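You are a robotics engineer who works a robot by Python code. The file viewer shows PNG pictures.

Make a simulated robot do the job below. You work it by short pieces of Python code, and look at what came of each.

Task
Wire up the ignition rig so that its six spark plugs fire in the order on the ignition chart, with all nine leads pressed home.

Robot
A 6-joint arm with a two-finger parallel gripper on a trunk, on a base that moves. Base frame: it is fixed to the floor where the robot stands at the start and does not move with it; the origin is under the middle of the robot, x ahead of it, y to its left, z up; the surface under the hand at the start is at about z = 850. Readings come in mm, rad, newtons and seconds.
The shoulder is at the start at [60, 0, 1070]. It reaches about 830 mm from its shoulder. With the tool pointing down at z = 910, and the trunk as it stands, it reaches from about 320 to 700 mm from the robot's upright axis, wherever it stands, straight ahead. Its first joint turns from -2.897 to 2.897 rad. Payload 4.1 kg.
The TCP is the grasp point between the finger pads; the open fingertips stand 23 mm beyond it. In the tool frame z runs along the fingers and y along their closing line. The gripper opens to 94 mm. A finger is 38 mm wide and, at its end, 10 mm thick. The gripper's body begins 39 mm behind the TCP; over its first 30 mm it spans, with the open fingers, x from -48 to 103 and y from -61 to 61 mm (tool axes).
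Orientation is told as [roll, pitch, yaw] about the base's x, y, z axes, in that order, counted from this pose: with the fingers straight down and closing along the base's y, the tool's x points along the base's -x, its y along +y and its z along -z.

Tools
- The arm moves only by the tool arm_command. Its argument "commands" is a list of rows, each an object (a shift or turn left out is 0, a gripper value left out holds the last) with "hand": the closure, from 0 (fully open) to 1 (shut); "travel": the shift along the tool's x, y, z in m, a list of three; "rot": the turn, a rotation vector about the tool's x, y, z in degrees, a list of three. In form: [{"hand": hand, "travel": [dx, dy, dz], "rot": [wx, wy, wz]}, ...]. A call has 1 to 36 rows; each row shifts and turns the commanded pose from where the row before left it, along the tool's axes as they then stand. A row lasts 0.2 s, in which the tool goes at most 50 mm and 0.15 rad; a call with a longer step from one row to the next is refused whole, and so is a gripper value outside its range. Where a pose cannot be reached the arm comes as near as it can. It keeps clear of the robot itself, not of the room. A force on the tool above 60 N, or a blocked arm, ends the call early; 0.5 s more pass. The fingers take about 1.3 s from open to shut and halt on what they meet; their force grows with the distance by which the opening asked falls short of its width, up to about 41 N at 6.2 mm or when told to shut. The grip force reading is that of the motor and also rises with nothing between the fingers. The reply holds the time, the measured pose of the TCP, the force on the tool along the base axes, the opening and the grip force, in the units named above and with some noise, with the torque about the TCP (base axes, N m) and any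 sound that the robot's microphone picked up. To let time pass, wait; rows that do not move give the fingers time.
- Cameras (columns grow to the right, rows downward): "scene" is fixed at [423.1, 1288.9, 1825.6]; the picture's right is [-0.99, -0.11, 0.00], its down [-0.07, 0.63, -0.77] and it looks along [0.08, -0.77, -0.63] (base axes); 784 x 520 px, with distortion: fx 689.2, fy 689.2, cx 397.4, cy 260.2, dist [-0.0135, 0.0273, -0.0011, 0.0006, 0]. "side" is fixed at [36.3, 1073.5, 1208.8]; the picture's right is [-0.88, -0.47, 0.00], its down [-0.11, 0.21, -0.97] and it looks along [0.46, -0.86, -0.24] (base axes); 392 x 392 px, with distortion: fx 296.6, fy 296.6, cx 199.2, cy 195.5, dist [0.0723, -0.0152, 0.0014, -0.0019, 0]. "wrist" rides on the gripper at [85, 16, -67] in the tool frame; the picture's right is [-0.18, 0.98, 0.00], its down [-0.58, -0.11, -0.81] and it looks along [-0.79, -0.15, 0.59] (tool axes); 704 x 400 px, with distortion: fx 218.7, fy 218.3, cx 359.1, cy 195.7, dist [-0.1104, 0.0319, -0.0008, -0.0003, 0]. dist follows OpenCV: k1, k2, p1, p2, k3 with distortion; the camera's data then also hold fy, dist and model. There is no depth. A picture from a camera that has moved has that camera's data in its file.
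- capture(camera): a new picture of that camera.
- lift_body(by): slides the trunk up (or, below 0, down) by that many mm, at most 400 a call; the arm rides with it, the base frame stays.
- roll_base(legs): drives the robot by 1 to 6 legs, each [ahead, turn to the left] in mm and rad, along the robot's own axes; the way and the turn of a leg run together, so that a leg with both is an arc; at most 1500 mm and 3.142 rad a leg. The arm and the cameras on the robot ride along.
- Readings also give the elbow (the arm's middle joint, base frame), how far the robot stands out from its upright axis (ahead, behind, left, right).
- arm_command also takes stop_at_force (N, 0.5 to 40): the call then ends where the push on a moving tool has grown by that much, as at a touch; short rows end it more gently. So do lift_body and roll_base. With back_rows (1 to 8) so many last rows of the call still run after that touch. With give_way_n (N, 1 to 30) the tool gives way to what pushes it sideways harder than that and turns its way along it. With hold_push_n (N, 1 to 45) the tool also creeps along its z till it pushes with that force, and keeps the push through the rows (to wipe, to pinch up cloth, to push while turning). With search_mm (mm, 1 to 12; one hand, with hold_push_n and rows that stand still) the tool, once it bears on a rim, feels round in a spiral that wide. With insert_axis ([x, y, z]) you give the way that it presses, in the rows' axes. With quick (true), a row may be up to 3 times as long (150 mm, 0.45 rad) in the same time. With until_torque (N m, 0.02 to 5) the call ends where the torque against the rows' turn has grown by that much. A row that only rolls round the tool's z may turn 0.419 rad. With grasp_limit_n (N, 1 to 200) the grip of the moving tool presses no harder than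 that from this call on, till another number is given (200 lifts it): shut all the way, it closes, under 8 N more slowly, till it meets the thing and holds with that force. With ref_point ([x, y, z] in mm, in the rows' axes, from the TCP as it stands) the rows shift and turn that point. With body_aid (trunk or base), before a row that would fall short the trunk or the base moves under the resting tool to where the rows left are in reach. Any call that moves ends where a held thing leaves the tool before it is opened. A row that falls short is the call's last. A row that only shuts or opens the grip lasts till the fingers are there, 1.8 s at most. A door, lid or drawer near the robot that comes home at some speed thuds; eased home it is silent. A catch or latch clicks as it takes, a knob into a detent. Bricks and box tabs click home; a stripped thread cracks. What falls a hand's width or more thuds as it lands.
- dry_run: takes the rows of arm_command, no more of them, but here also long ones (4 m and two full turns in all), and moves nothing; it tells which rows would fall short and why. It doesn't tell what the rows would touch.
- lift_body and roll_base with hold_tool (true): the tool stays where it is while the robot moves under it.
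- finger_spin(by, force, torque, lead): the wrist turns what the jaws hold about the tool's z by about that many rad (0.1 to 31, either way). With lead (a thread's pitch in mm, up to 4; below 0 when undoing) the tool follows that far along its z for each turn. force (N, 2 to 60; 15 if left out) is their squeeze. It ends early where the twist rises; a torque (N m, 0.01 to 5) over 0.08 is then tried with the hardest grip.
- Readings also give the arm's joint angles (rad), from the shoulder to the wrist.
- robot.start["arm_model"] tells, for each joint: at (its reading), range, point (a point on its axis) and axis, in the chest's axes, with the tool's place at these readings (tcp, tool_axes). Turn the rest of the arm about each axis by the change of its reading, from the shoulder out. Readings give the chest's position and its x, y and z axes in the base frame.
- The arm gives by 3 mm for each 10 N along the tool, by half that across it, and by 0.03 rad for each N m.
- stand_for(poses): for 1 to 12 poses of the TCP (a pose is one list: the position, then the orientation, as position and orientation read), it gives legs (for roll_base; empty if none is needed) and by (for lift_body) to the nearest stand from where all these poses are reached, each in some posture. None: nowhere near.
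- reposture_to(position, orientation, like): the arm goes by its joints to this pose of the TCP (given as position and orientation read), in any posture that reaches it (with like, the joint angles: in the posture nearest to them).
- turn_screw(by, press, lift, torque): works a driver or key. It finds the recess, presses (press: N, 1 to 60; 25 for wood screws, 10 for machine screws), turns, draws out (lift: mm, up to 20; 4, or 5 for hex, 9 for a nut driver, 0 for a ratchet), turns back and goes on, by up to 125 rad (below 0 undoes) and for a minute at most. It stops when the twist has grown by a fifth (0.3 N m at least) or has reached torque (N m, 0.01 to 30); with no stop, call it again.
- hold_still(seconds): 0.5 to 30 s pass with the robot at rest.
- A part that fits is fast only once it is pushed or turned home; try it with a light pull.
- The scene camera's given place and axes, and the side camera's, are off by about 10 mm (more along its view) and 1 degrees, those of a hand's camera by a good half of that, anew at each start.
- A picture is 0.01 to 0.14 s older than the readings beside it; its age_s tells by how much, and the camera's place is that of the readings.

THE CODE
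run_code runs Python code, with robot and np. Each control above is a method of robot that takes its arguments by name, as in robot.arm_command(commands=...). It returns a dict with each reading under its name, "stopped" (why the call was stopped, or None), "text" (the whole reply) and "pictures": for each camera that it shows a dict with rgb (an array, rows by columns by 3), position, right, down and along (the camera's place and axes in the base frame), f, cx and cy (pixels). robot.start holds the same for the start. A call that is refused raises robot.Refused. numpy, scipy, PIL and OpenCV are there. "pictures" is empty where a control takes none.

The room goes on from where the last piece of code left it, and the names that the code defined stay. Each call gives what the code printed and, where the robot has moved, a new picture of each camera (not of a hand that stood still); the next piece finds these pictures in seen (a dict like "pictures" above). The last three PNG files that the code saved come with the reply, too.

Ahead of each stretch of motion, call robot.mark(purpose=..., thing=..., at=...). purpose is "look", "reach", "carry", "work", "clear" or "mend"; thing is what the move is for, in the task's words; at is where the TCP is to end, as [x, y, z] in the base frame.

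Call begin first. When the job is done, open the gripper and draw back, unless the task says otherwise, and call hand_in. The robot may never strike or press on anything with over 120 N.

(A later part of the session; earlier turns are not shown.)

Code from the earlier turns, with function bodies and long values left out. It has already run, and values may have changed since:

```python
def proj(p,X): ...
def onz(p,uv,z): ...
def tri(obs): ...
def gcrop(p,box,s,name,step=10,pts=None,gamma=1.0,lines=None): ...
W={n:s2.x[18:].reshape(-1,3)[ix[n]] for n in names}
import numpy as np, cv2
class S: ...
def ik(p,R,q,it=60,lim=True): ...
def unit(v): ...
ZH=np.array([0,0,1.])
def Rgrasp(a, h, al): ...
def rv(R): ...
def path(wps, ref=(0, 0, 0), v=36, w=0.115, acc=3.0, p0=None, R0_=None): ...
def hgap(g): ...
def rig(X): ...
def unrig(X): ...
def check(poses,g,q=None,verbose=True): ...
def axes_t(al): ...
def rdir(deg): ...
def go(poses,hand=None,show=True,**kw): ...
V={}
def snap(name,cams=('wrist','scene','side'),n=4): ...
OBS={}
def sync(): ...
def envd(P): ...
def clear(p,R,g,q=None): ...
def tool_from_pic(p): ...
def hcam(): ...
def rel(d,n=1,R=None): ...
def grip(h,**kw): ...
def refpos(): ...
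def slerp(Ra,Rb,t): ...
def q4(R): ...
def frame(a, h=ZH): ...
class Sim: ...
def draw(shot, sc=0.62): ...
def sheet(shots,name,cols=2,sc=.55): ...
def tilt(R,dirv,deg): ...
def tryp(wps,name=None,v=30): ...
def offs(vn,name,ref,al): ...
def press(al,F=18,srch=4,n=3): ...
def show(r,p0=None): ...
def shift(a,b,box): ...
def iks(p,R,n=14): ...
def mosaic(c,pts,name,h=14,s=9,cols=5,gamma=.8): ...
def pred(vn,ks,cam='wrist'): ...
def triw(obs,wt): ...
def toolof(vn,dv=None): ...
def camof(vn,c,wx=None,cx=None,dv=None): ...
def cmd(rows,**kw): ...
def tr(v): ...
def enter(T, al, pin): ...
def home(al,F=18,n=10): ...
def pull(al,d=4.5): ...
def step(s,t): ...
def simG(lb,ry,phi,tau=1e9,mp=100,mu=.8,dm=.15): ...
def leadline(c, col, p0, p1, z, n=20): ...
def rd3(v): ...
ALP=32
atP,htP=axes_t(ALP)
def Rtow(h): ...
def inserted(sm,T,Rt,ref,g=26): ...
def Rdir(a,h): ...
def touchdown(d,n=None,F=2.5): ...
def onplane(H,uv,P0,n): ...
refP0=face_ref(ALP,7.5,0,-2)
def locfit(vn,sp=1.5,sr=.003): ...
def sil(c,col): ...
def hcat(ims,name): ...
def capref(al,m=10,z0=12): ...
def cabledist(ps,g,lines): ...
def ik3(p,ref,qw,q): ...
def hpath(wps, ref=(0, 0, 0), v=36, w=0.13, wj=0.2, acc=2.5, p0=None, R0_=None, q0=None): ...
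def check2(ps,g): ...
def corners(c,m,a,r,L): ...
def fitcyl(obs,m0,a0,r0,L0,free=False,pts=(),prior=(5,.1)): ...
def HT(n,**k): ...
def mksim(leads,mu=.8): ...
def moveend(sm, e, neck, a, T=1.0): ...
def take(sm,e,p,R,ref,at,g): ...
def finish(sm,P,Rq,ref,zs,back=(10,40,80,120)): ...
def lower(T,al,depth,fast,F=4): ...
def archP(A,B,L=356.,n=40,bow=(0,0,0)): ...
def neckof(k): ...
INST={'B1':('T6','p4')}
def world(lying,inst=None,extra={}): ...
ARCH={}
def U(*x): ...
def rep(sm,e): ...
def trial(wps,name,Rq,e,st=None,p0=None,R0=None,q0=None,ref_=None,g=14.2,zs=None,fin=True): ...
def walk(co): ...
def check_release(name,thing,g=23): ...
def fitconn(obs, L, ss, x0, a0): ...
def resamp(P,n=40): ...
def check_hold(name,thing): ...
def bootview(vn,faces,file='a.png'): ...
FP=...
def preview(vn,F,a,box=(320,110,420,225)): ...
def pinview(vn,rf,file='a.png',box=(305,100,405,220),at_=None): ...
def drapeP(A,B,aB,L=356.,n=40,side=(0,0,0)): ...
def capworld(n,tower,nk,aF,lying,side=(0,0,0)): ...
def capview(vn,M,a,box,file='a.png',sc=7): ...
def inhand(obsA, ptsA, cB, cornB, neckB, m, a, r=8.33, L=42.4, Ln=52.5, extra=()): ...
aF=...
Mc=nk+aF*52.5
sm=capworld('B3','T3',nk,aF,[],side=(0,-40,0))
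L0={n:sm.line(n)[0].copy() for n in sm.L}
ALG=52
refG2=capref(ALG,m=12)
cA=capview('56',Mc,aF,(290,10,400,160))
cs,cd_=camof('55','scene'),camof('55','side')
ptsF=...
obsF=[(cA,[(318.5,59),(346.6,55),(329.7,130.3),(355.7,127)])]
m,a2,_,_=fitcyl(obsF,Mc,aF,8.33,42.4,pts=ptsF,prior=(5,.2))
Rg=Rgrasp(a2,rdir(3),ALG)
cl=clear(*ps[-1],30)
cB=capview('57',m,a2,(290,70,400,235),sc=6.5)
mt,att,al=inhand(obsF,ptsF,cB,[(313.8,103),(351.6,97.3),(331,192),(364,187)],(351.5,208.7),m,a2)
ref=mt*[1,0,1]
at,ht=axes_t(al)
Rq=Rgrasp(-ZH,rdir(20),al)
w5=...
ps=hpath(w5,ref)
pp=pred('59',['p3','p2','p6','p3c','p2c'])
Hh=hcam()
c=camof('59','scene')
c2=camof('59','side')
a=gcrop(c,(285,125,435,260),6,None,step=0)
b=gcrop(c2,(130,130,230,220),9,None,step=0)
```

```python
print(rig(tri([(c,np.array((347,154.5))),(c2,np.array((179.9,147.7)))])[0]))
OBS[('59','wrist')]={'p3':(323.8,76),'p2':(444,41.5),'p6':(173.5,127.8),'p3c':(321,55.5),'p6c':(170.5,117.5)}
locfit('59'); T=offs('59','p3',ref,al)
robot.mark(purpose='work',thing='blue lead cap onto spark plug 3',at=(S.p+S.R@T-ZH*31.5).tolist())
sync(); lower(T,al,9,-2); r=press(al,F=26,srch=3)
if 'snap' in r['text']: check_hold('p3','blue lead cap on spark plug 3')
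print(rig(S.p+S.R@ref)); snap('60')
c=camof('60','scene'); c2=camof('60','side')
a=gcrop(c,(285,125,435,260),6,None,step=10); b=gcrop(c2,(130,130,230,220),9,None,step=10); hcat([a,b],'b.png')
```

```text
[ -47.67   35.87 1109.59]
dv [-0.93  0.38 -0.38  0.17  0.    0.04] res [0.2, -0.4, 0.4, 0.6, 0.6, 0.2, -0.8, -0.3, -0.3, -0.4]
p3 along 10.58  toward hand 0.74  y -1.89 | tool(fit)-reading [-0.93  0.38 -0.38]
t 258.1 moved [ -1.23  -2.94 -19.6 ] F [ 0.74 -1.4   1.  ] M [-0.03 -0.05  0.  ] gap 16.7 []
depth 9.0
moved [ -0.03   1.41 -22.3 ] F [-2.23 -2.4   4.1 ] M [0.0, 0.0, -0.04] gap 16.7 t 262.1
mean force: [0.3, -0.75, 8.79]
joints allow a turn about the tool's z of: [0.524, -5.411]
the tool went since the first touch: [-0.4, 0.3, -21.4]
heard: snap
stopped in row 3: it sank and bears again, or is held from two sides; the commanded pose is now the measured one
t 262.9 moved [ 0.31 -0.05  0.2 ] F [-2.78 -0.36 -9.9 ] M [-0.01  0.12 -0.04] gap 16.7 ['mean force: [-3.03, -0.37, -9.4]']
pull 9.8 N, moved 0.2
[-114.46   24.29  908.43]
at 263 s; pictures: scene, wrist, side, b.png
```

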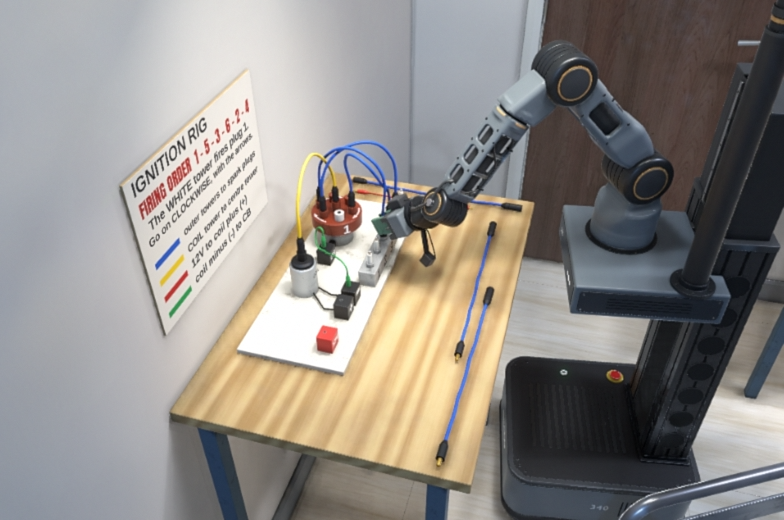

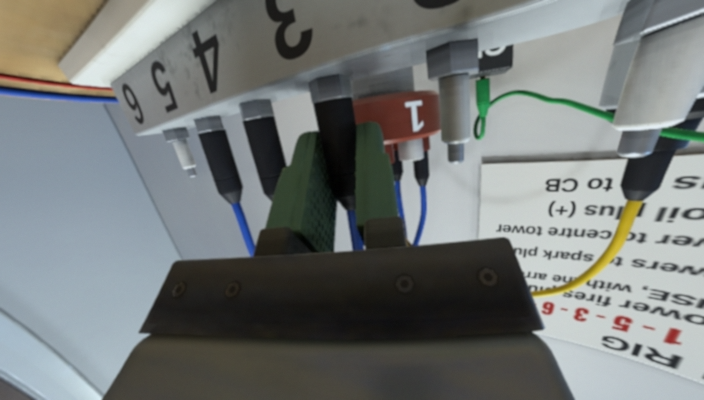

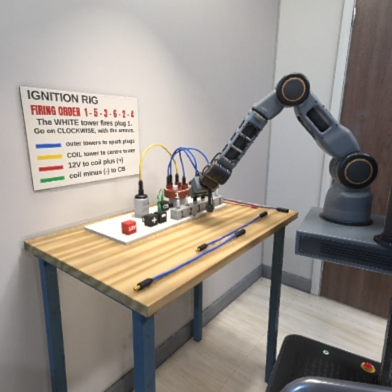

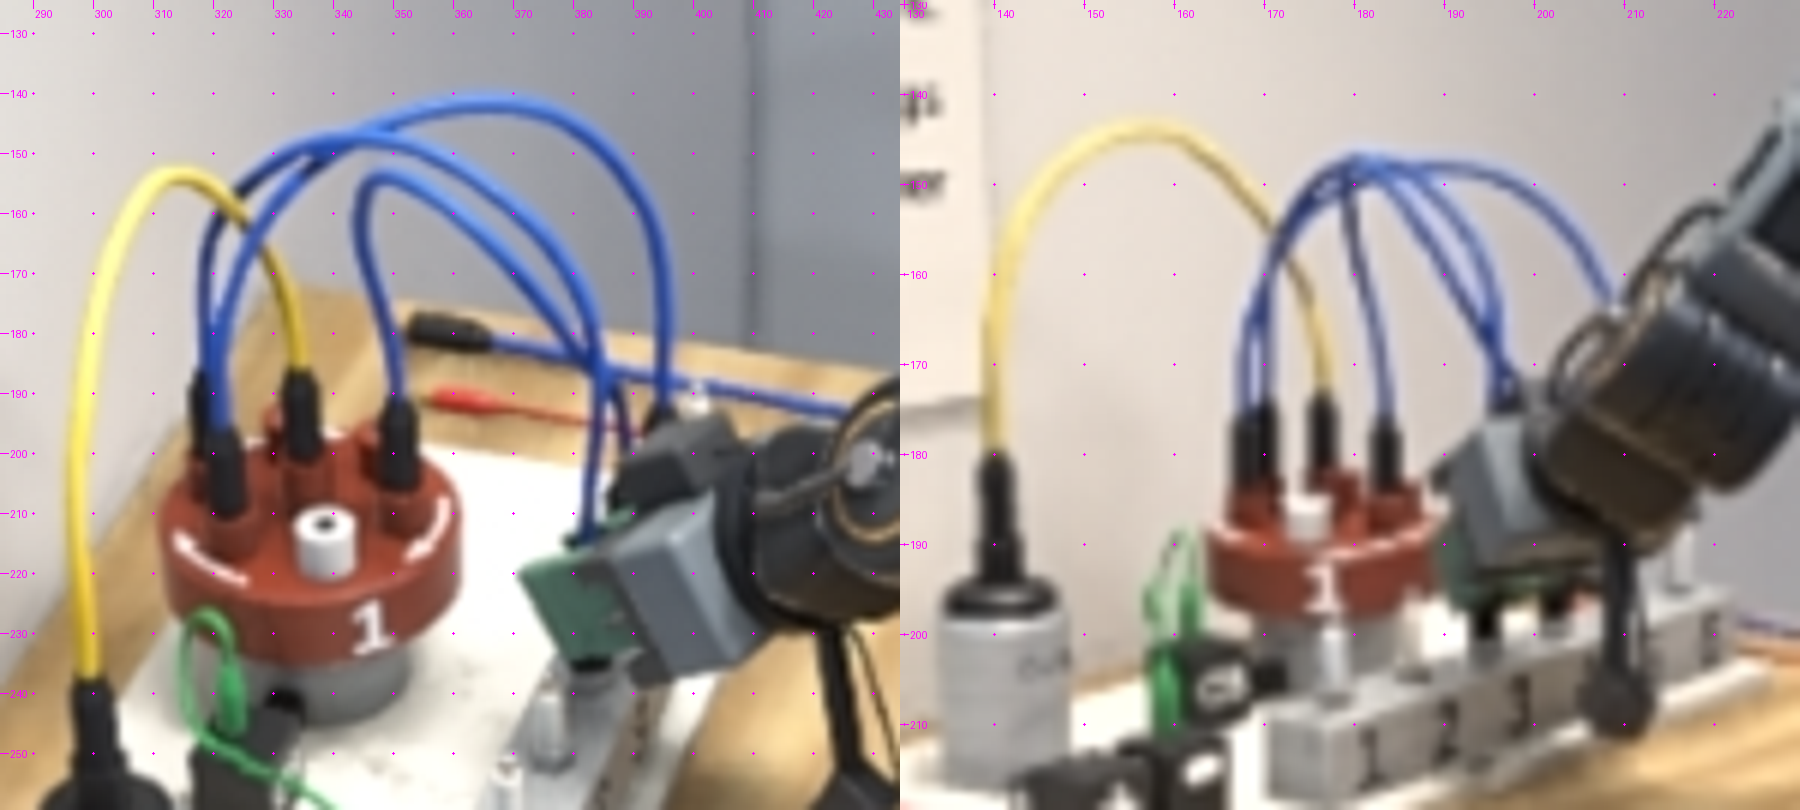

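```python
INST['B3']=('T3','p3'); 
for n in ('B2','B3','Y'): ARCH[n]=sm.line(n)[0].copy()
B1real=resamp([[-38,0,995],[-37,3,1025],[-33,18,1070],[-38,32,1100],[-50,36,1110],[-68,28,1098],[-90,5,1055],[-110,-18,1005],[-116,-24,975],[-117,-25,960]])
sm=world(['B4','B5']); L0={n:sm.line(n)[0].copy() for n in sm.L}
Fb,ab=FP['B5']; Rpk=Rgrasp(ab,ZH,ALP); refP1=refP0+atP*1.5; ppk=Fb-Rpk@refP1; qpk=ik(ppk,Rpk,np.array([-0.9,1.07,1.3,1.93,0.47,0.88]))[0]
take(sm,'B5A',ppk,Rpk,refP1,atP,14.2); st0=sm.save()
Rq=Rtow(58)
w1=[(U(-364,523,920),Rgrasp(rd3([0,1,-.15]),ZH,ALP)),
    (U(-355,475,1030),Rdir([0.1,.7,-.7],[0,.7,.7])),
    (U(-270,360,1092),tilt(Rtow(75),rdir(-45),22)),
    (U(-130,190,1065),tilt(Rtow(62),rdir(8),22)),
    (U(-48,72,1000),tilt(Rq,rdir(18),10)),
    (W['T1']+ZH*24,Rq)]
ps,sh=trial(w1,'T1',Rq,'B5B',st0,ppk,Rpk,qpk,ref_=refP1); sheet(sh,'a.png'); print(S.Qplan[::3].round(2))
print(*[cabledist(ps,14,[unrig(L)]) for L in (B1real,L0['Y'],L0['B3'],L0['B2'])],sep='\n')
```

```text
waypoint out of reach 4.506417656017719
waypoint out of reach 595.9365007058941
waypoint out of reach 573.1548363418437
waypoint out of reach 523.5315189085408
rows 44 err 40.8 limit margin -0.23 j6 0.39 2.01 end [-0.25  1.48 -0.13 -0.53  2.01  0.21] {'finger': (3.8, 'table', 0), 'body': (16.0, 'table', 0), 'cam': (108.8, 'p3', 43), 'arm': (64.8, 'table', 0)}
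B5B neck [-63. 185. 893.] dir [-0.31 -0.8  -0.51] moved {'B4': 0, 'B1': 6, 'Y': 26, 'B2': 15, 'B3': 39}
B5B neck [-48. 169. 905.] dir [-0.52 -0.38 -0.76] moved {'B4': 0, 'B1': 6, 'Y': 3, 'B2': 12, 'B3': 40}
[[-0.9   1.06  1.29  1.89  0.45  0.93]
 [-0.91  0.95  1.29  1.39  0.39  1.44]
 [-0.89  0.88  1.2   0.85  0.54  2.03]
 [-0.91  0.93  0.86  0.33  0.99  2.59]
 [-0.99  1.01  0.54 -0.06  1.38  2.77]
 [-0.97  1.1   0.27 -0.36  1.73  2.56]
 [-0.92  1.16  0.2  -0.59  1.88  2.2 ]
 [-0.89  1.19  0.2  -0.73  1.92  1.8 ]
 [-0.87  1.23  0.19 -0.84  1.95  1.4 ]
 [-0.84  1.28  0.16 -0.94  1.98  1.  ]
 [-0.79  1.34  0.11 -1.03  1.99  0.57]
 [-0.72  1.36  0.12 -1.08  2.01  0.21]
 [-0.61  1.48 -0.13 -1.    2.01  0.08]
 [-0.38  1.48 -0.13 -0.67  2.01 -0.02]
 [-0.26  1.48 -0.13 -0.53  2.01  0.19]]
[379, 379, 378, 376, 376, 373, 370, 372, 384, 406, 434, 455, 467, 455, 438, 415, 382, 360, 345, 334, 323, 312, 302, 292, 283, 274, 265, 256, 247, 237, 226, 212, 191, 185, 170, 155, 130, 103, 82, 49, 28, 17, 11, 9]
[341, 341, 342, 343, 346, 344, 339, 339, 348, 370, 392, 402, 403, 396, 382, 353, 323, 301, 286, 274, 264, 254, 245, 237, 229, 221, 212, 204, 195, 185, 174, 159, 139, 131, 122, 108, 92, 64, 36, 16, 2, -1, -2, -1]
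[337, 340, 342, 344, 348, 349, 350, 357, 373, 400, 427, 447, 449, 440, 425, 399, 370, 348, 334, 321, 309, 299, 289, 280, 272, 264, 256, 248, 240, 231, 220, 204, 181, 175, 160, 145, 118, 90, 68, 56, 52, 50, 44, 41]
[422, 424, 423, 420, 418, 414, 410, 411, 421, 443, 470, 492, 504, 493, 476, 452, 419, 396, 381, 369, 359, 350, 339, 329, 320, 310, 301, 292, 282, 272, 260, 245, 222, 215, 200, 183, 154, 123, 93, 64, 32, 10, 0, -2]
at 263 s; pictures: a.png
```

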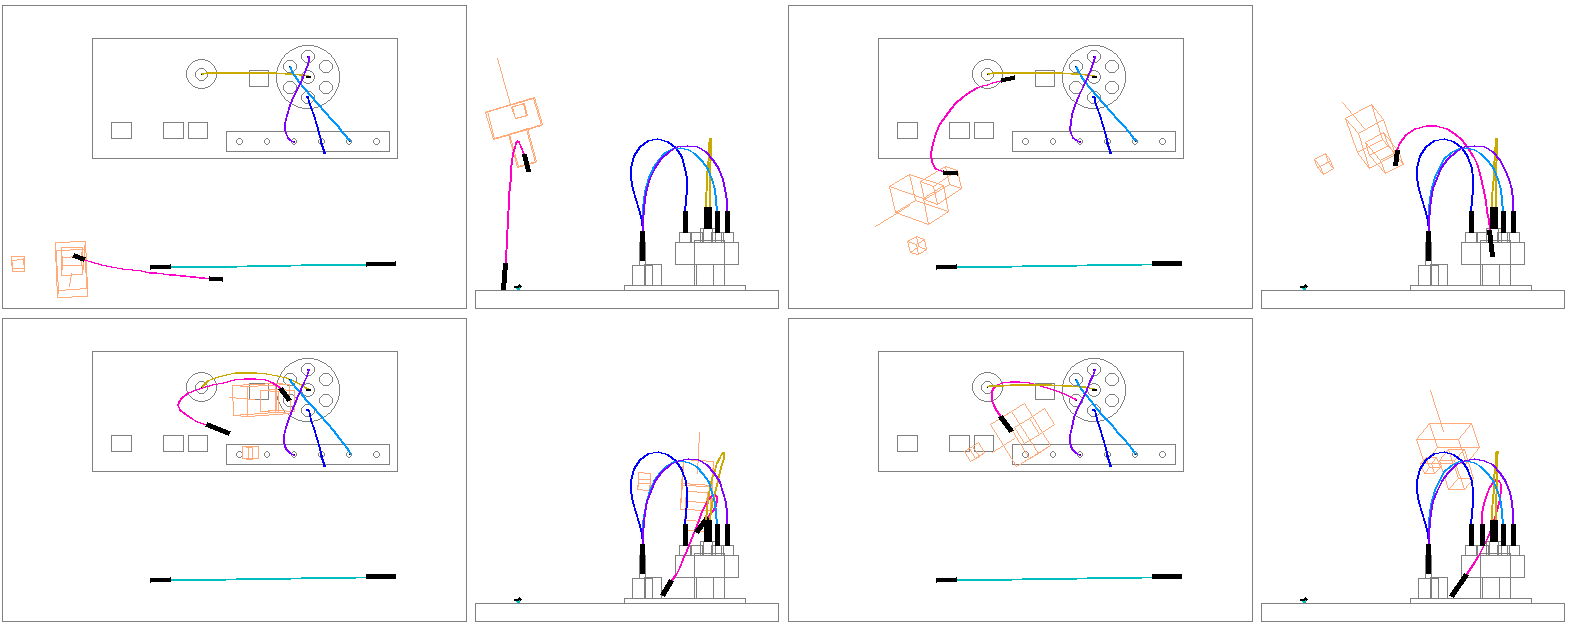

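```python
w1=[(U(-364,521,920),Rgrasp(rd3([0,1,-.15]),ZH,ALP)),
    (U(-358,450,1030),Rdir([0.1,.75,-.65],[0,.65,.75])),
    (U(-285,310,1095),tilt(Rtow(72),rdir(-45),25)),
    (U(-140,175,1065),tilt(Rtow(62),rdir(8),22)),
    (U(-48,72,1000),tilt(Rq,rdir(18),10)),
    (W['T1']+ZH*24,Rq)]
ps,sh=trial(w1,'T1',Rq,'B5B',st0,ppk,Rpk,qpk,ref_=refP1); sheet(sh,'a.png'); print(S.Qplan[::3].round(2))
print(*[cabledist(ps,14,[unrig(L)])[-10:] for L in (B1real,L0['Y'],L0['B3'],L0['B2'])],sep='\n')
```

```text
rows 30 err 0.0 limit margin 0.27 j6 0.39 1.44 end [-0.28  0.96  0.89 -0.58  1.27  1.63] {'finger': (3.9, 'table', 0), 'body': (16.2, 'table', 0), 'cam': (69.6, 'coilboot', 29), 'arm': (65.0, 'table', 0)}
B5B neck [-265.   37.  898.] dir [-0.53  0.11 -0.84] moved {'B4': 0, 'B1': 6, 'Y': 2, 'B2': 12, 'B3': 19}
B5B neck [-266.   44.  899.] dir [-0.5  -0.02 -0.87] moved {'B4': 0, 'B1': 6, 'Y': 2, 'B2': 12, 'B3': 27}
[[-0.9   1.06  1.29  1.88  0.45  0.93]
 [-0.91  0.95  1.29  1.38  0.39  1.44]
 [-0.9   0.85  1.25  0.84  0.52  2.04]
 [-0.91  0.8   1.07  0.31  0.89  2.61]
 [-0.97  0.75  0.98 -0.09  1.16  2.72]
 [-0.96  0.69  1.01 -0.38  1.39  2.62]
 [-0.88  0.64  1.17 -0.66  1.44  2.46]
 [-0.73  0.69  1.2  -0.85  1.39  2.31]
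 [-0.54  0.76  1.18 -0.83  1.28  2.11]
 [-0.34  0.89  1.02 -0.69  1.22  1.78]]
[217, 185, 153, 123, 97, 78, 48, 23, 9, 3]
[188, 156, 128, 106, 88, 64, 51, 34, 25, 19]
[203, 171, 138, 108, 81, 61, 45, 25, 25, 24]
[254, 221, 187, 155, 125, 97, 68, 37, 20, 13]
at 263 s; pictures: a.png
```

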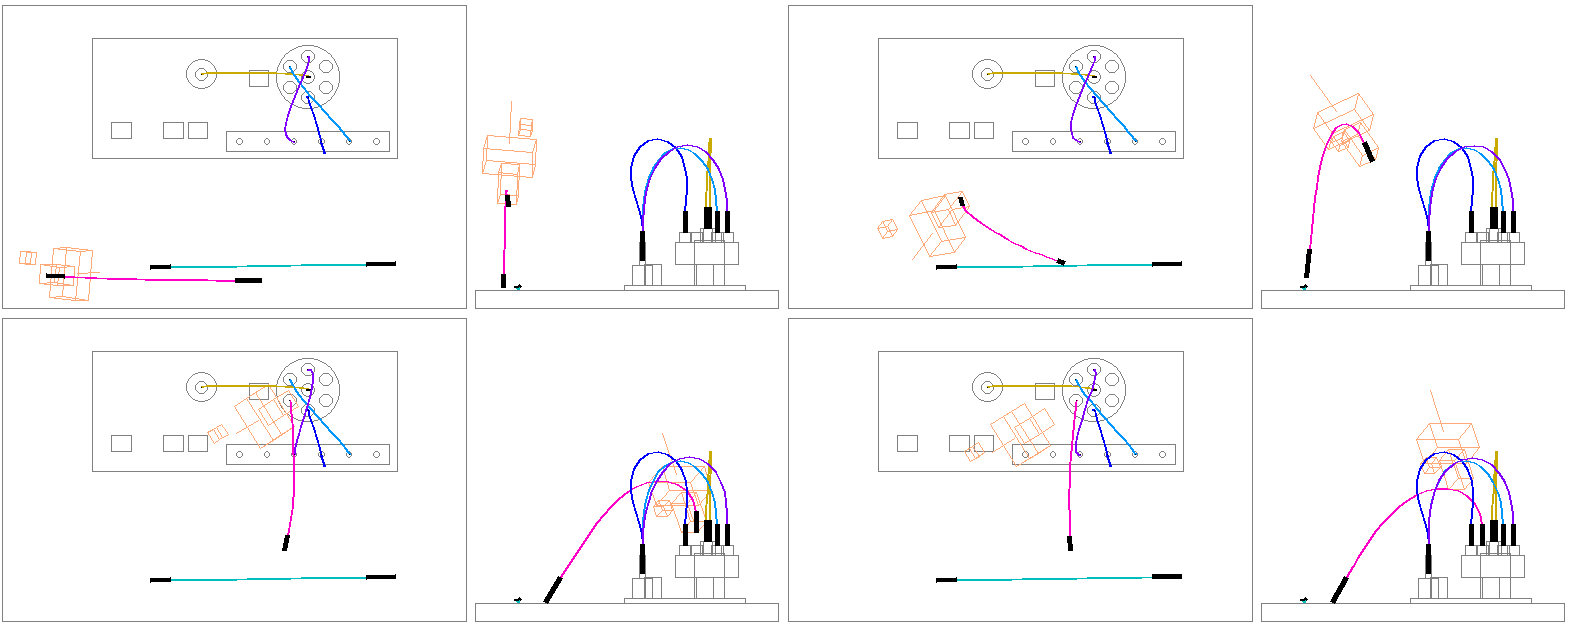

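```python
sync(); pr=S.p+S.R@refP1; Rs=S.R.copy()
wps=[(pr-Rs[:,2]*35+ZH*5,Rs),(U(-205,110,990),.2),(U(-335,450,960),.85),(Fb+ZH*32,Rpk,qpk)]
ps=hpath(wps,refP1); gs=[27]*3+[32]*(len(ps)-3); ok=check2(ps,gs); print(cabledist(ps,32,[unrig(L0[k]) for k in L0])); print(S.Qplan[::3].round(2))
assert ok
robot.mark(purpose='clear',thing='blue lead cap on spark plug 3',at=S.p.tolist()); grip(hgap(27))
robot.mark(purpose='reach',thing='blue lead (pin for the white tower)',at=ppk.tolist())
r=go(ps,[hgap(g) for g in gs]); snap('61')
c=preview('61',Fb,ab)
```

```text
rows 23 err 0.0 limit margin 0.52 j6 0.45 0.74 end [-0.9   1.    1.32  1.84  0.45  0.98] {'finger': (3.9, 'p3', 0), 'body': (35.8, 'p3', 0), 'cam': (48.0, 'table', 0), 'arm': (90.7, 'table', 22)}
[11, 11, 28, 55, 81, 105, 129, 148, 144, 139, 135, 132, 130, 126, 124, 115, 106, 98, 87, 67, 43, 33, 31]
[[-0.37  0.58  1.96 -1.76  0.72  2.42]
 [-0.51  0.38  2.05 -1.39  0.72  2.26]
 [-0.6   0.32  1.96 -0.83  0.67  2.04]
 [-0.64  0.36  1.84 -0.3   0.63  1.83]
 [-0.66  0.44  1.73  0.24  0.58  1.62]
 [-0.71  0.57  1.63  0.81  0.53  1.39]
 [-0.8   0.75  1.51  1.39  0.49  1.16]
 [-0.89  0.98  1.33  1.81  0.45  1.  ]]
gap 26.6 gf 0.0 F [0.3 0.5 0.1] p [585.9  76.1 948.9] None []
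t 269.2 p [428.7 582.6 910.4] err [-0.08  1.31 -0.7 ] [ 0.01 -0.19 -0.02] F [-0.6  0.5  0.4] M [-0.01, 0.01, 0.02] gap 31.4 gf 0.1 q [-0.9   1.    1.31  1.84  0.45  0.98] cz 1070.2 | None ["joints allow a turn about the tool's z of: [1.92, -4.014]"]
[[346.5, 159.7], [367.6, 157.5], [350.4, 199.6], [371.9, 197.4], [355.1, 139.4], [362.6, 213.0]]
at 269 s; pictures: scene, wrist, side, a.png
```

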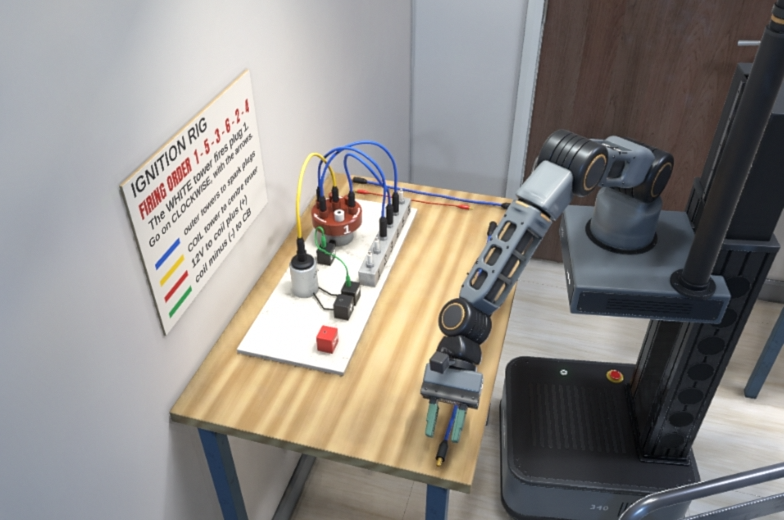

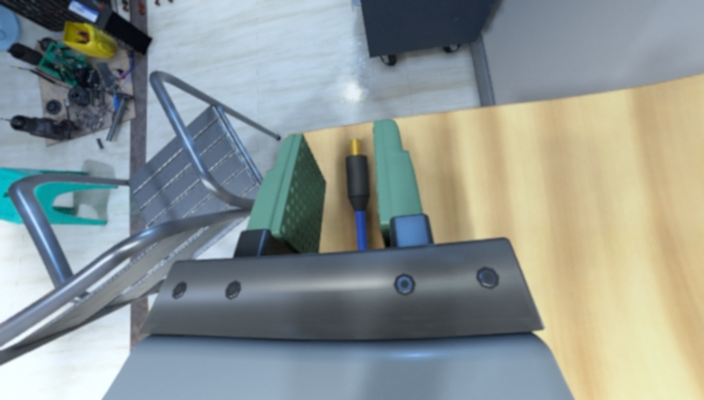

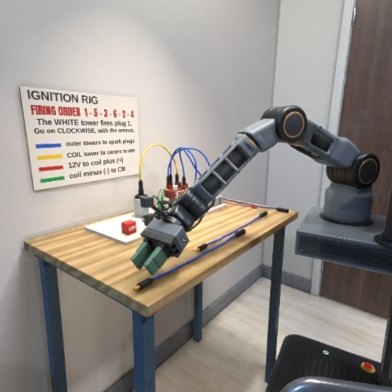

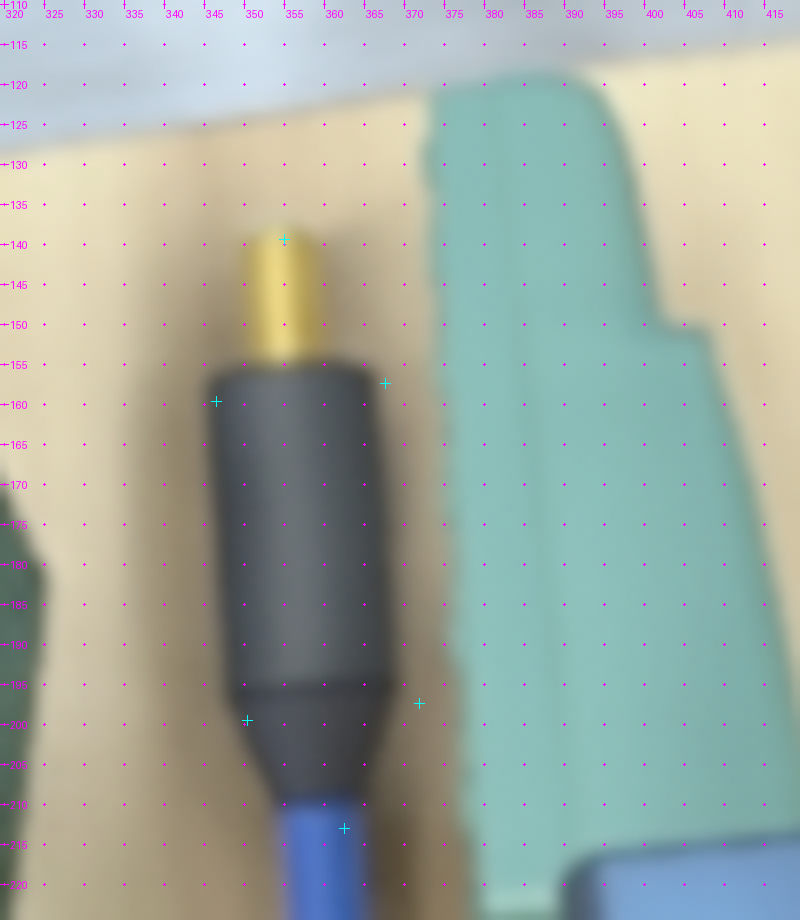

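```python
Fb=onz(c,np.array([355.9,156.8]),858.3); Nb=onz(c,np.array([359.7,210]),858.3); ab=unit(Fb-Nb); print(rig(Fb),S.Rr.T@ab); Rpk=Rgrasp(ab,ZH,ALP)
robot.mark(purpose='reach',thing='blue lead (pin for the white tower)',at=(Fb-Rpk@refP1).tolist())
sync(); ps=path([(Fb+ZH*3,Rpk)],refP1,v=14); go(ps,hgap(26)); touchdown(9)
snap('62',('wrist',)); print(rig(S.p+S.R@refP1)); pinview('62',refP1)
```

```text
[-364.47  531.36  858.3 ] [0.02 1.   0.  ]
t 270.7 p [428.1 582.5 882.8] err [ 0.63 -0.49  0.7 ] [ 0.06 -0.2  -0.06] F [-0.5 -0.1 -0.2] M [0.02, -0.02, -0.01] gap 25.8 gf 0.1 q [-0.91  1.06  1.31  1.98  0.44  0.86] cz 1070.2 | None ["joints allow a turn about the tool's z of: [2.094, -3.84]"]
t 272.6 moved [-0.34 -0.97 -4.  ] F [0.39 0.07 0.8 ] M [0.   0.   0.03] gap 25.8 ["stopped in row 7: the force on the tool changed by as much as was asked; the commanded pose now lies on the row's line, as far along as the tool got"]
[-364.02  530.05  858.05]
[[345.3, 120.1], [347.6, 143.8], [334.3, 144.7], [360.7, 142.3], [338.8, 194.7], [365.9, 192.0]]
at 273 s; pictures: scene, wrist, side, a.png
```

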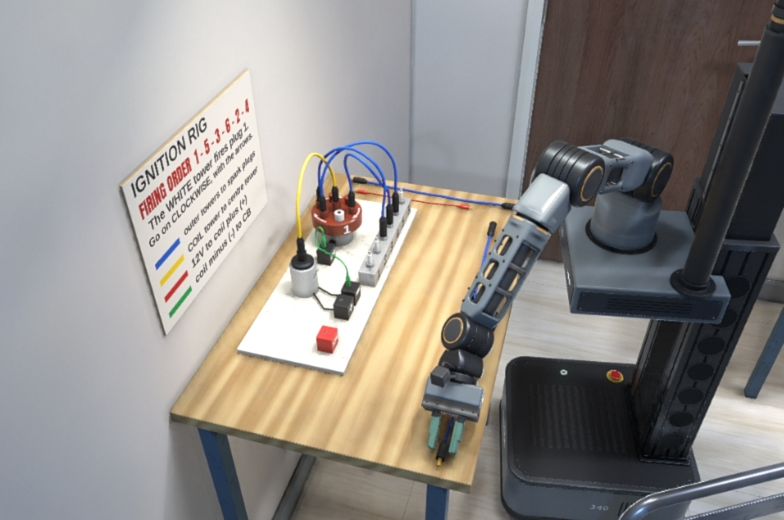

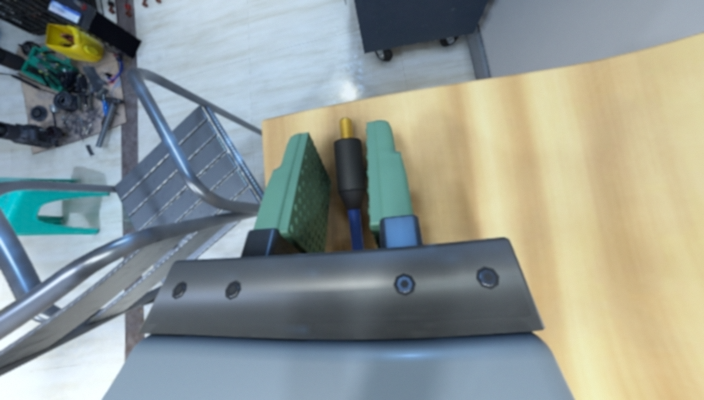

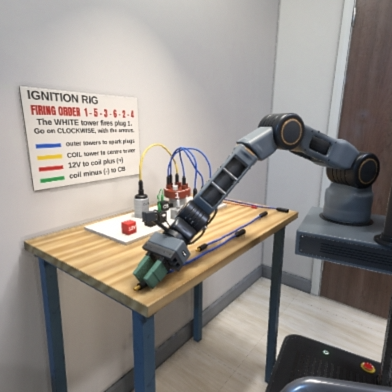

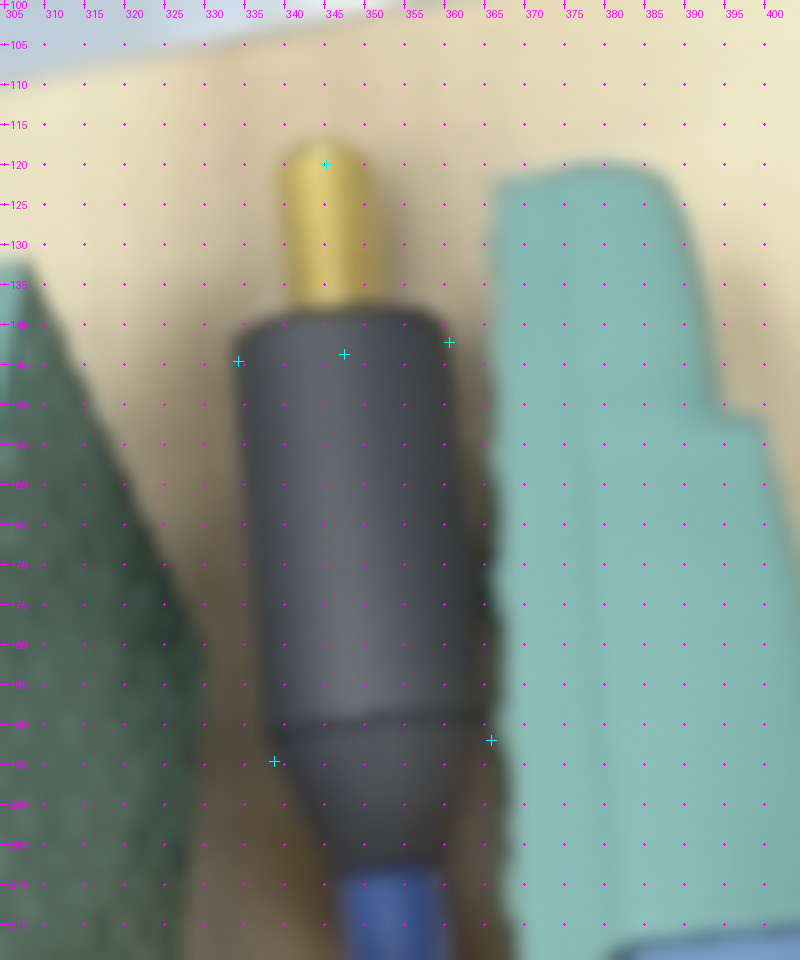

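```python
grip(1.0); ref=refP1+atP*1.6; al=ALP
assert 13.5<S.gap<15
sync(); ps=hpath(w1,ref); assert check2(ps,14.3)
robot.mark(purpose='carry',thing='blue lead to the white tower',at=(W['T1']-Rq@ref).tolist())
r=go(ps); snap('63')
pp=pred('63',['T1','T4','T5','p6']); print(pp)
Hh=hcam(); gcrop(V['63']['wrist'],(250,50,430,190),6,'a.png',pts=list(pp.values())+[proj(Hh,ref+atP*14)],gamma=.8)
```

```text
gap 14.2 gf 41.0 F [-0.6 -0.6  0. ] p [427.4 581.7 878.9] None []
rows 30 err 0.0 limit margin 0.27 j6 0.39 1.45 end [-0.28  0.96  0.89 -0.58  1.28  1.63] {'finger': (3.4, 'table', 0), 'body': (15.4, 'table', 0), 'cam': (69.9, 'coilboot', 29), 'arm': (64.4, 'table', 0)}
t 279.8 p [ 684.6   83.1 1011. ] err [ 1.26  1.18 -0.98] [-0.2  -0.34  0.16] F [-0.1  0.2 -0.3] M [-0.02, -0.03, -0.01] gap 14.2 gf 40.6 q [-0.28  0.97  0.88 -0.59  1.28  1.63] cz 1070.2 | None ["joints allow a turn about the tool's z of: [1.396, -4.538]"]
{'T1': array([340.49, 103.41]), 'T4': array([356.97, 142.27]), 'T5': array([316.05, 141.25]), 'p6': array([210.22, 151.99])}
at 282 s; pictures: scene, wrist, side, a.png
```

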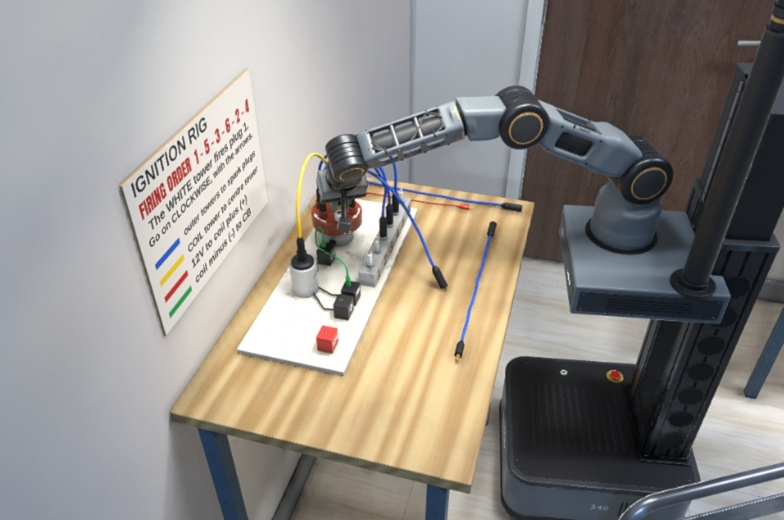

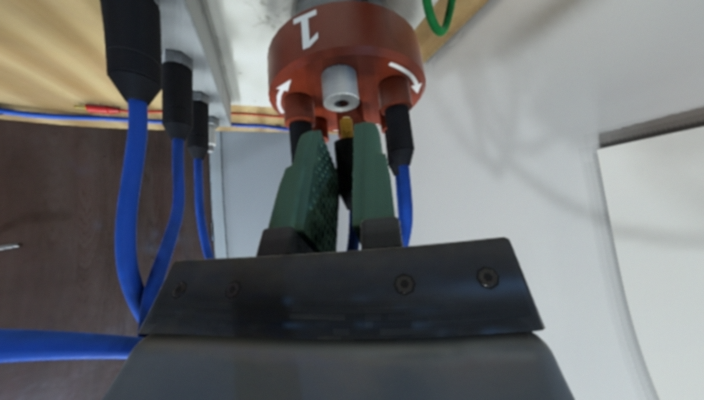

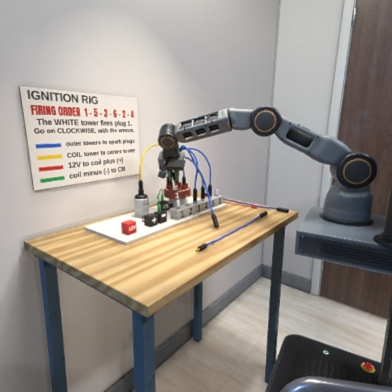

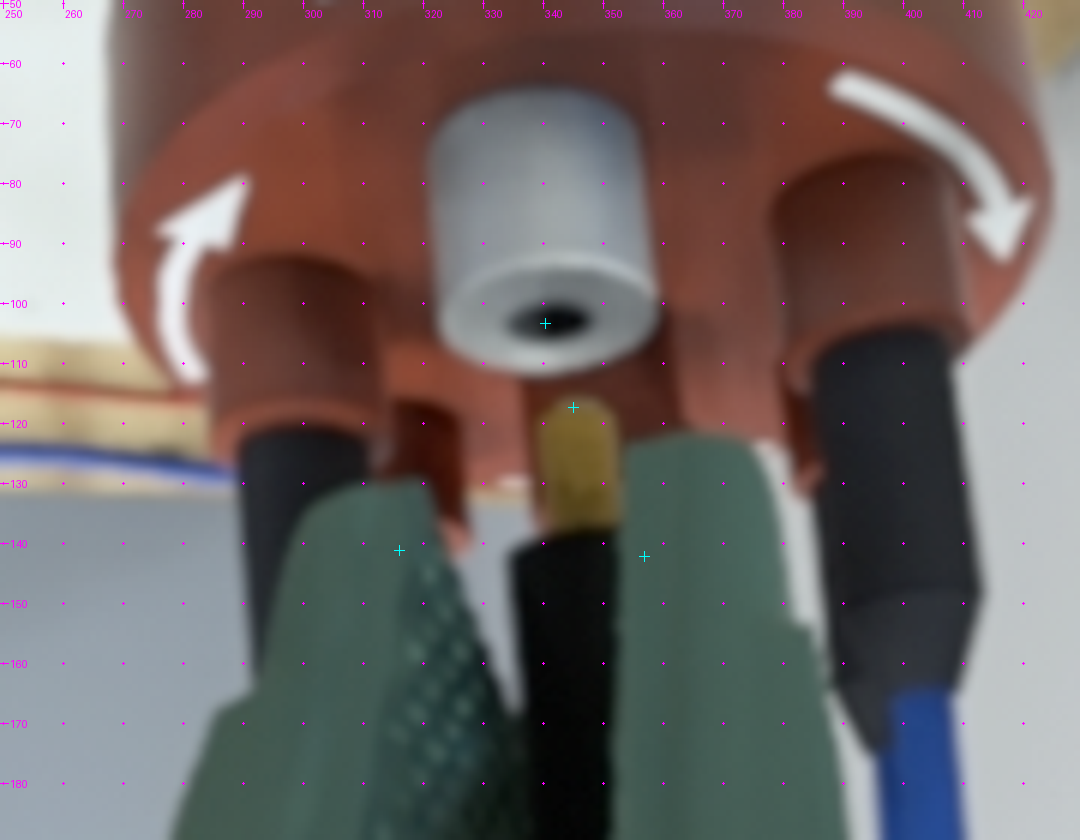

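```python
OBS[('63','wrist')]={'T1':(341,103.1)}
locfit('63'); T=offs('63','T1',ref+np.array([0,.3,0]),al)
robot.mark(purpose='work',thing='blue lead into the white tower',at=(S.p+S.R@T).tolist())
sync(); enter(T,al,14); r=press(al,F=26,srch=3)
if 'snap' in r['text']: check_hold('T1','blue lead in the white tower')
snap('64'); c=camof('64','scene'); c2=camof('64','side')
a=gcrop(c,(417,250,462,295),16,None,step=5,gamma=.7); b=gcrop(c2,(197,200,232,235),21,None,step=5,gamma=.7); hcat([a,b],'a.png')
```

```text
dv [-0.27 -0.12  0.12 -0.    0.   -0.  ] res [-0.0, 0.0]
T1 along 23.25  toward hand -0.30  y -1.90 | tool(fit)-reading [-0.27 -0.12  0.12]
t 285.0 moved [ -2.22  -1.28 -10.2 ] F [-0.12  0.08  0.9 ] M [-0.02 -0.03 -0.02] gap 14.2 ["stopped in row 9: the force on the tool changed by as much as was asked; the commanded pose now lies on the row's line, as far along as the tool got"]
left to home 13.1
moved [  1.97  -0.28 -14.1 ] F [-3.99 -2.19  2.8 ] M [0.0, 0.12, -0.08] gap 14.2 t 289.2
mean force: [0.09, -0.93, 8.74]
joints allow a turn about the tool's z of: [1.222, -4.712]
the tool went since the first touch: [0.4, 0.7, -13.0]
heard: snap
stopped in row 3: it sank and bears again, or is held from two sides; the commanded pose is now the measured one
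t 290.0 moved [0.3  0.05 0.1 ] F [-4.01 -3.31 -4.  ] M [ 0.04  0.15 -0.09] gap 14.2 ['mean force: [-4.23, -1.83, -4.24]']
pull 4.1 N, moved 0.1
at 290 s; pictures: scene, wrist, side, a.png
```

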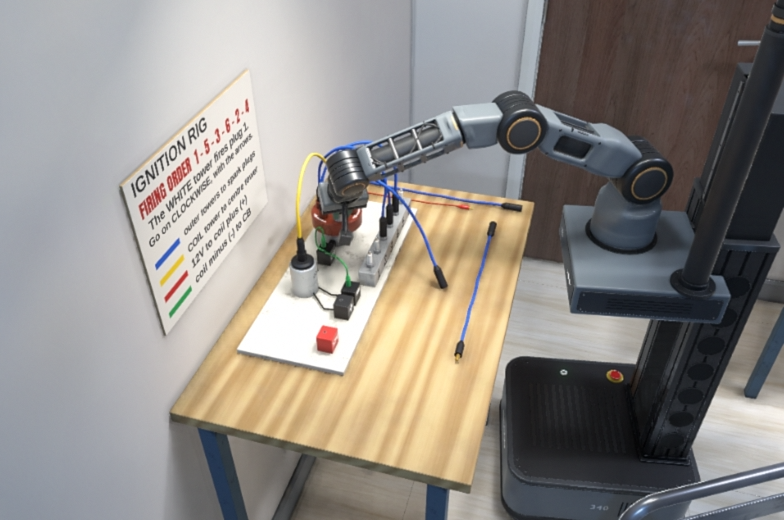

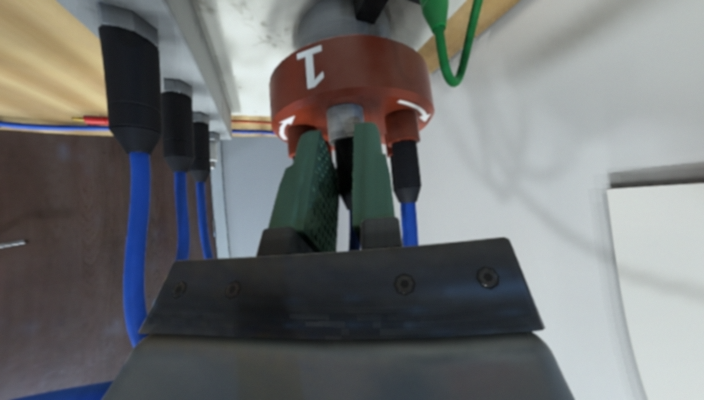

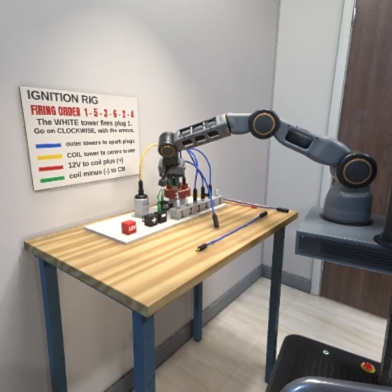

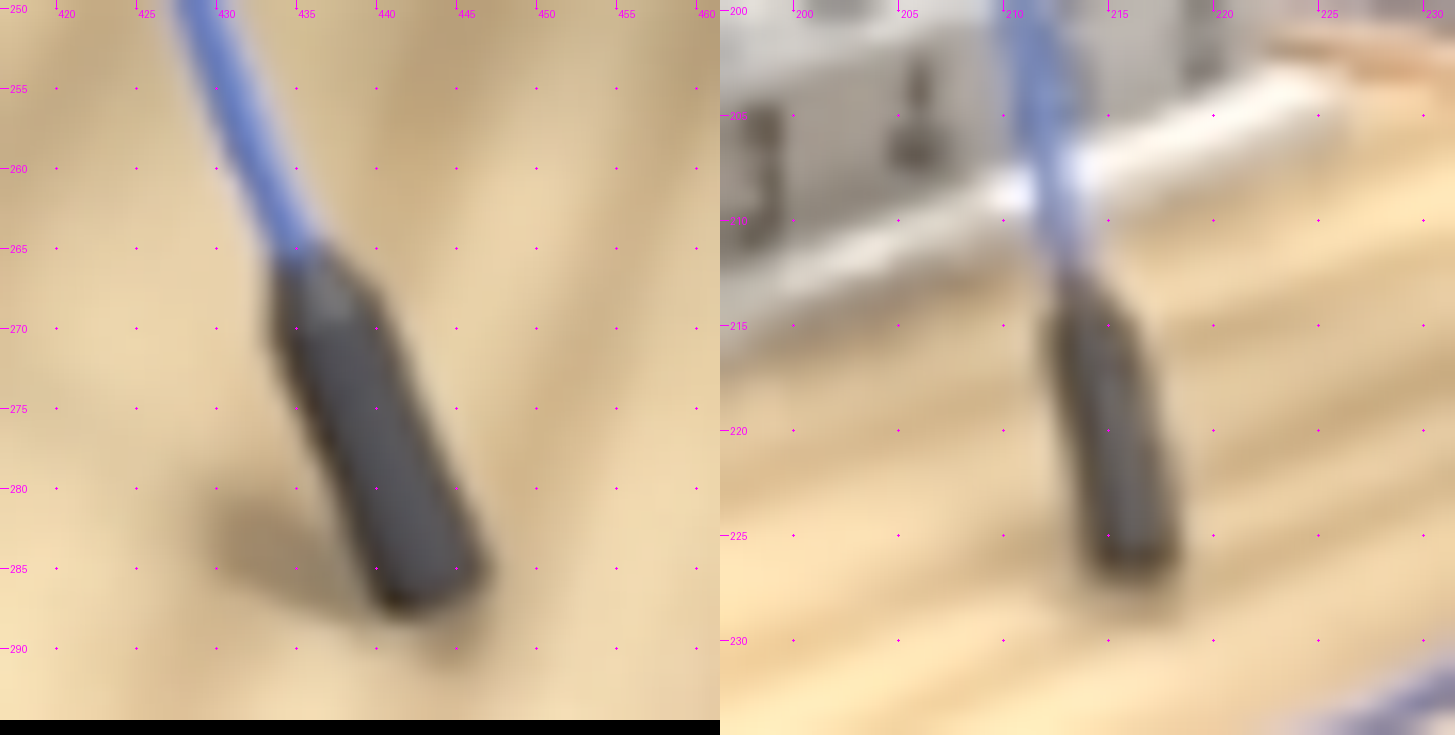

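```python
nk,aF=fitconn([(c,0,(434.9,265.5),.5),(c2,0,(213.2,212.6),.5),(c,1,(443.6,286.3),.6),(c2,1,(216.2,226.6),.5)],52.5,[0,52.5],U(-250,80,900),rd3([-.45,0,-.9]))
Mc=nk+aF*52.5; print(rig(nk),S.Rr.T@aF,rig(Mc))
Rg=Rgrasp(aF,rdir(22),ALG); pg=Mc-Rg@refG2; qg=ik(pg,Rg,np.array([-.5,.5,2.1,-1.,.6,1.8]))[0]; print(qg,clear(pg,Rg,32,qg))
Rq=Rgrasp(-ZH,rdir(18),54); pq=W['p1']-ZH*31.5-Rq@refG2; print(ik(pq,Rq,np.array([-.5,.6,1.8,-1.6,.7,2.2])),clear(pq,Rq,27))
sync(); pr=S.p+S.R@refG2; Rs=S.R.copy()
wps=[(pr-Rs[:,2]*45+rdir(58)*8,Rs),(U(-120,135,1030),.15),(U(-255,150,985),.7),(Mc-Rg[:,2]*48,Rg,qg)]
ps=hpath(wps,refG2); gs=[23]*3+[38]*(len(ps)-3); ok=check2(ps,gs)
B5d=drapeP(neckof('T1'),rig(nk),S.Rr.T@aF); cds=[cabledist(ps,36,[unrig(L)]) for L in (B1real,B5d,L0['Y'])]; print(*cds,sep='\n')
print([tuple(rig(p).round().astype(int)) for p,R in ps]); print(S.Qplan[::3].round(2))
```

```text
res [-0.  -0.2 -0.2 -0.7 -0.3  0.5  0.7  0.4  0. ]
[-251.58   89.18  900.3 ] [-0.43  0.18 -0.88] [-274.34   98.57  853.93]
[-0.54  0.52  2.07 -0.85  0.5   1.84] [(15.4, 'finger', 'table'), (68.7, 'body', 'table'), (58.4, 'cam', 'table'), (150.0, 'arm', 'table')]
(array([-0.53,  0.71,  1.72, -1.49,  0.76,  2.21]), 0.013203849459261851) [(8.0, 'finger', 'p1'), (50.9, 'body', 'p1'), (47.6, 'cam', 'table')]
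rows 14 err 0.0 limit margin 0.46 j6 0.59 1.34 end [-0.58  0.39  2.1  -0.73  0.59  1.73] {'finger': (2.0, 'T1boot', 0), 'body': (47.5, 'T1boot', 0), 'cam': (62.1, 'p1', 0), 'arm': (112.5, 'coilboot', 0)}
[14, 22, 29, 51, 68, 90, 114, 138, 161, 178, 181, 178, 176, 175]
[-2, 0, 17, 22, 30, 42, 48, 53, 58, 57, 44, 29, 22, 21]
[26, 28, 29, 42, 66, 99, 130, 162, 194, 223, 243, 259, 264, 265]
[(-30, 54, 992), (-37, 66, 1008), (-53, 86, 1032), (-73, 105, 1052), (-99, 123, 1068), (-130, 136, 1071), (-164, 142, 1065), (-197, 146, 1055), (-229, 147, 1041), (-256, 143, 1020), (-273, 131, 992), (-281, 116, 962), (-282, 105, 944), (-282, 101, 939)]
[[-0.3   1.    0.89 -0.64  1.27  1.68]
 [-0.4   0.84  1.   -0.63  1.31  1.69]
 [-0.54  0.54  1.46 -0.66  1.11  1.7 ]
 [-0.64  0.33  1.92 -0.7   0.78  1.72]
 [-0.59  0.38  2.1  -0.73  0.6   1.73]]
at 290 s; pictures: none, as the robot has not moved
```

```python
robot.mark(purpose='clear',thing='blue lead in the white tower',at=S.p.tolist()); grip(hgap(23))
robot.mark(purpose='reach',thing='blue lead cap (for spark plug 1)',at=pg.tolist())
r=go(ps,[hgap(g) for g in gs]); snap('65')
cA=capview('65',Mc,aF,(290,10,400,160))
```

```text
gap 23.4 gf 0.0 F [-0.1  0.9 -0.6] p [684.3  81.8 986.8] None []
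t 294.4 p [444.8 176.5 938.8] err [2.05 2.45 0.26] [-0.03 -0.43  0.41] F [0.  1.  0.4] M [-0.02, 0.01, 0.04] gap 38.6 gf 0.0 q [-0.58  0.39  2.1  -0.74  0.58  1.74] cz 1068.9 | None ["joints allow a turn about the tool's z of: [1.222, -4.712]"]
[[319.0, 59.2], [346.8, 55.0], [331.1, 131.0], [357.4, 127.0], [346.8, 145.1]]
at 294 s; pictures: scene, wrist, side, a.png
```

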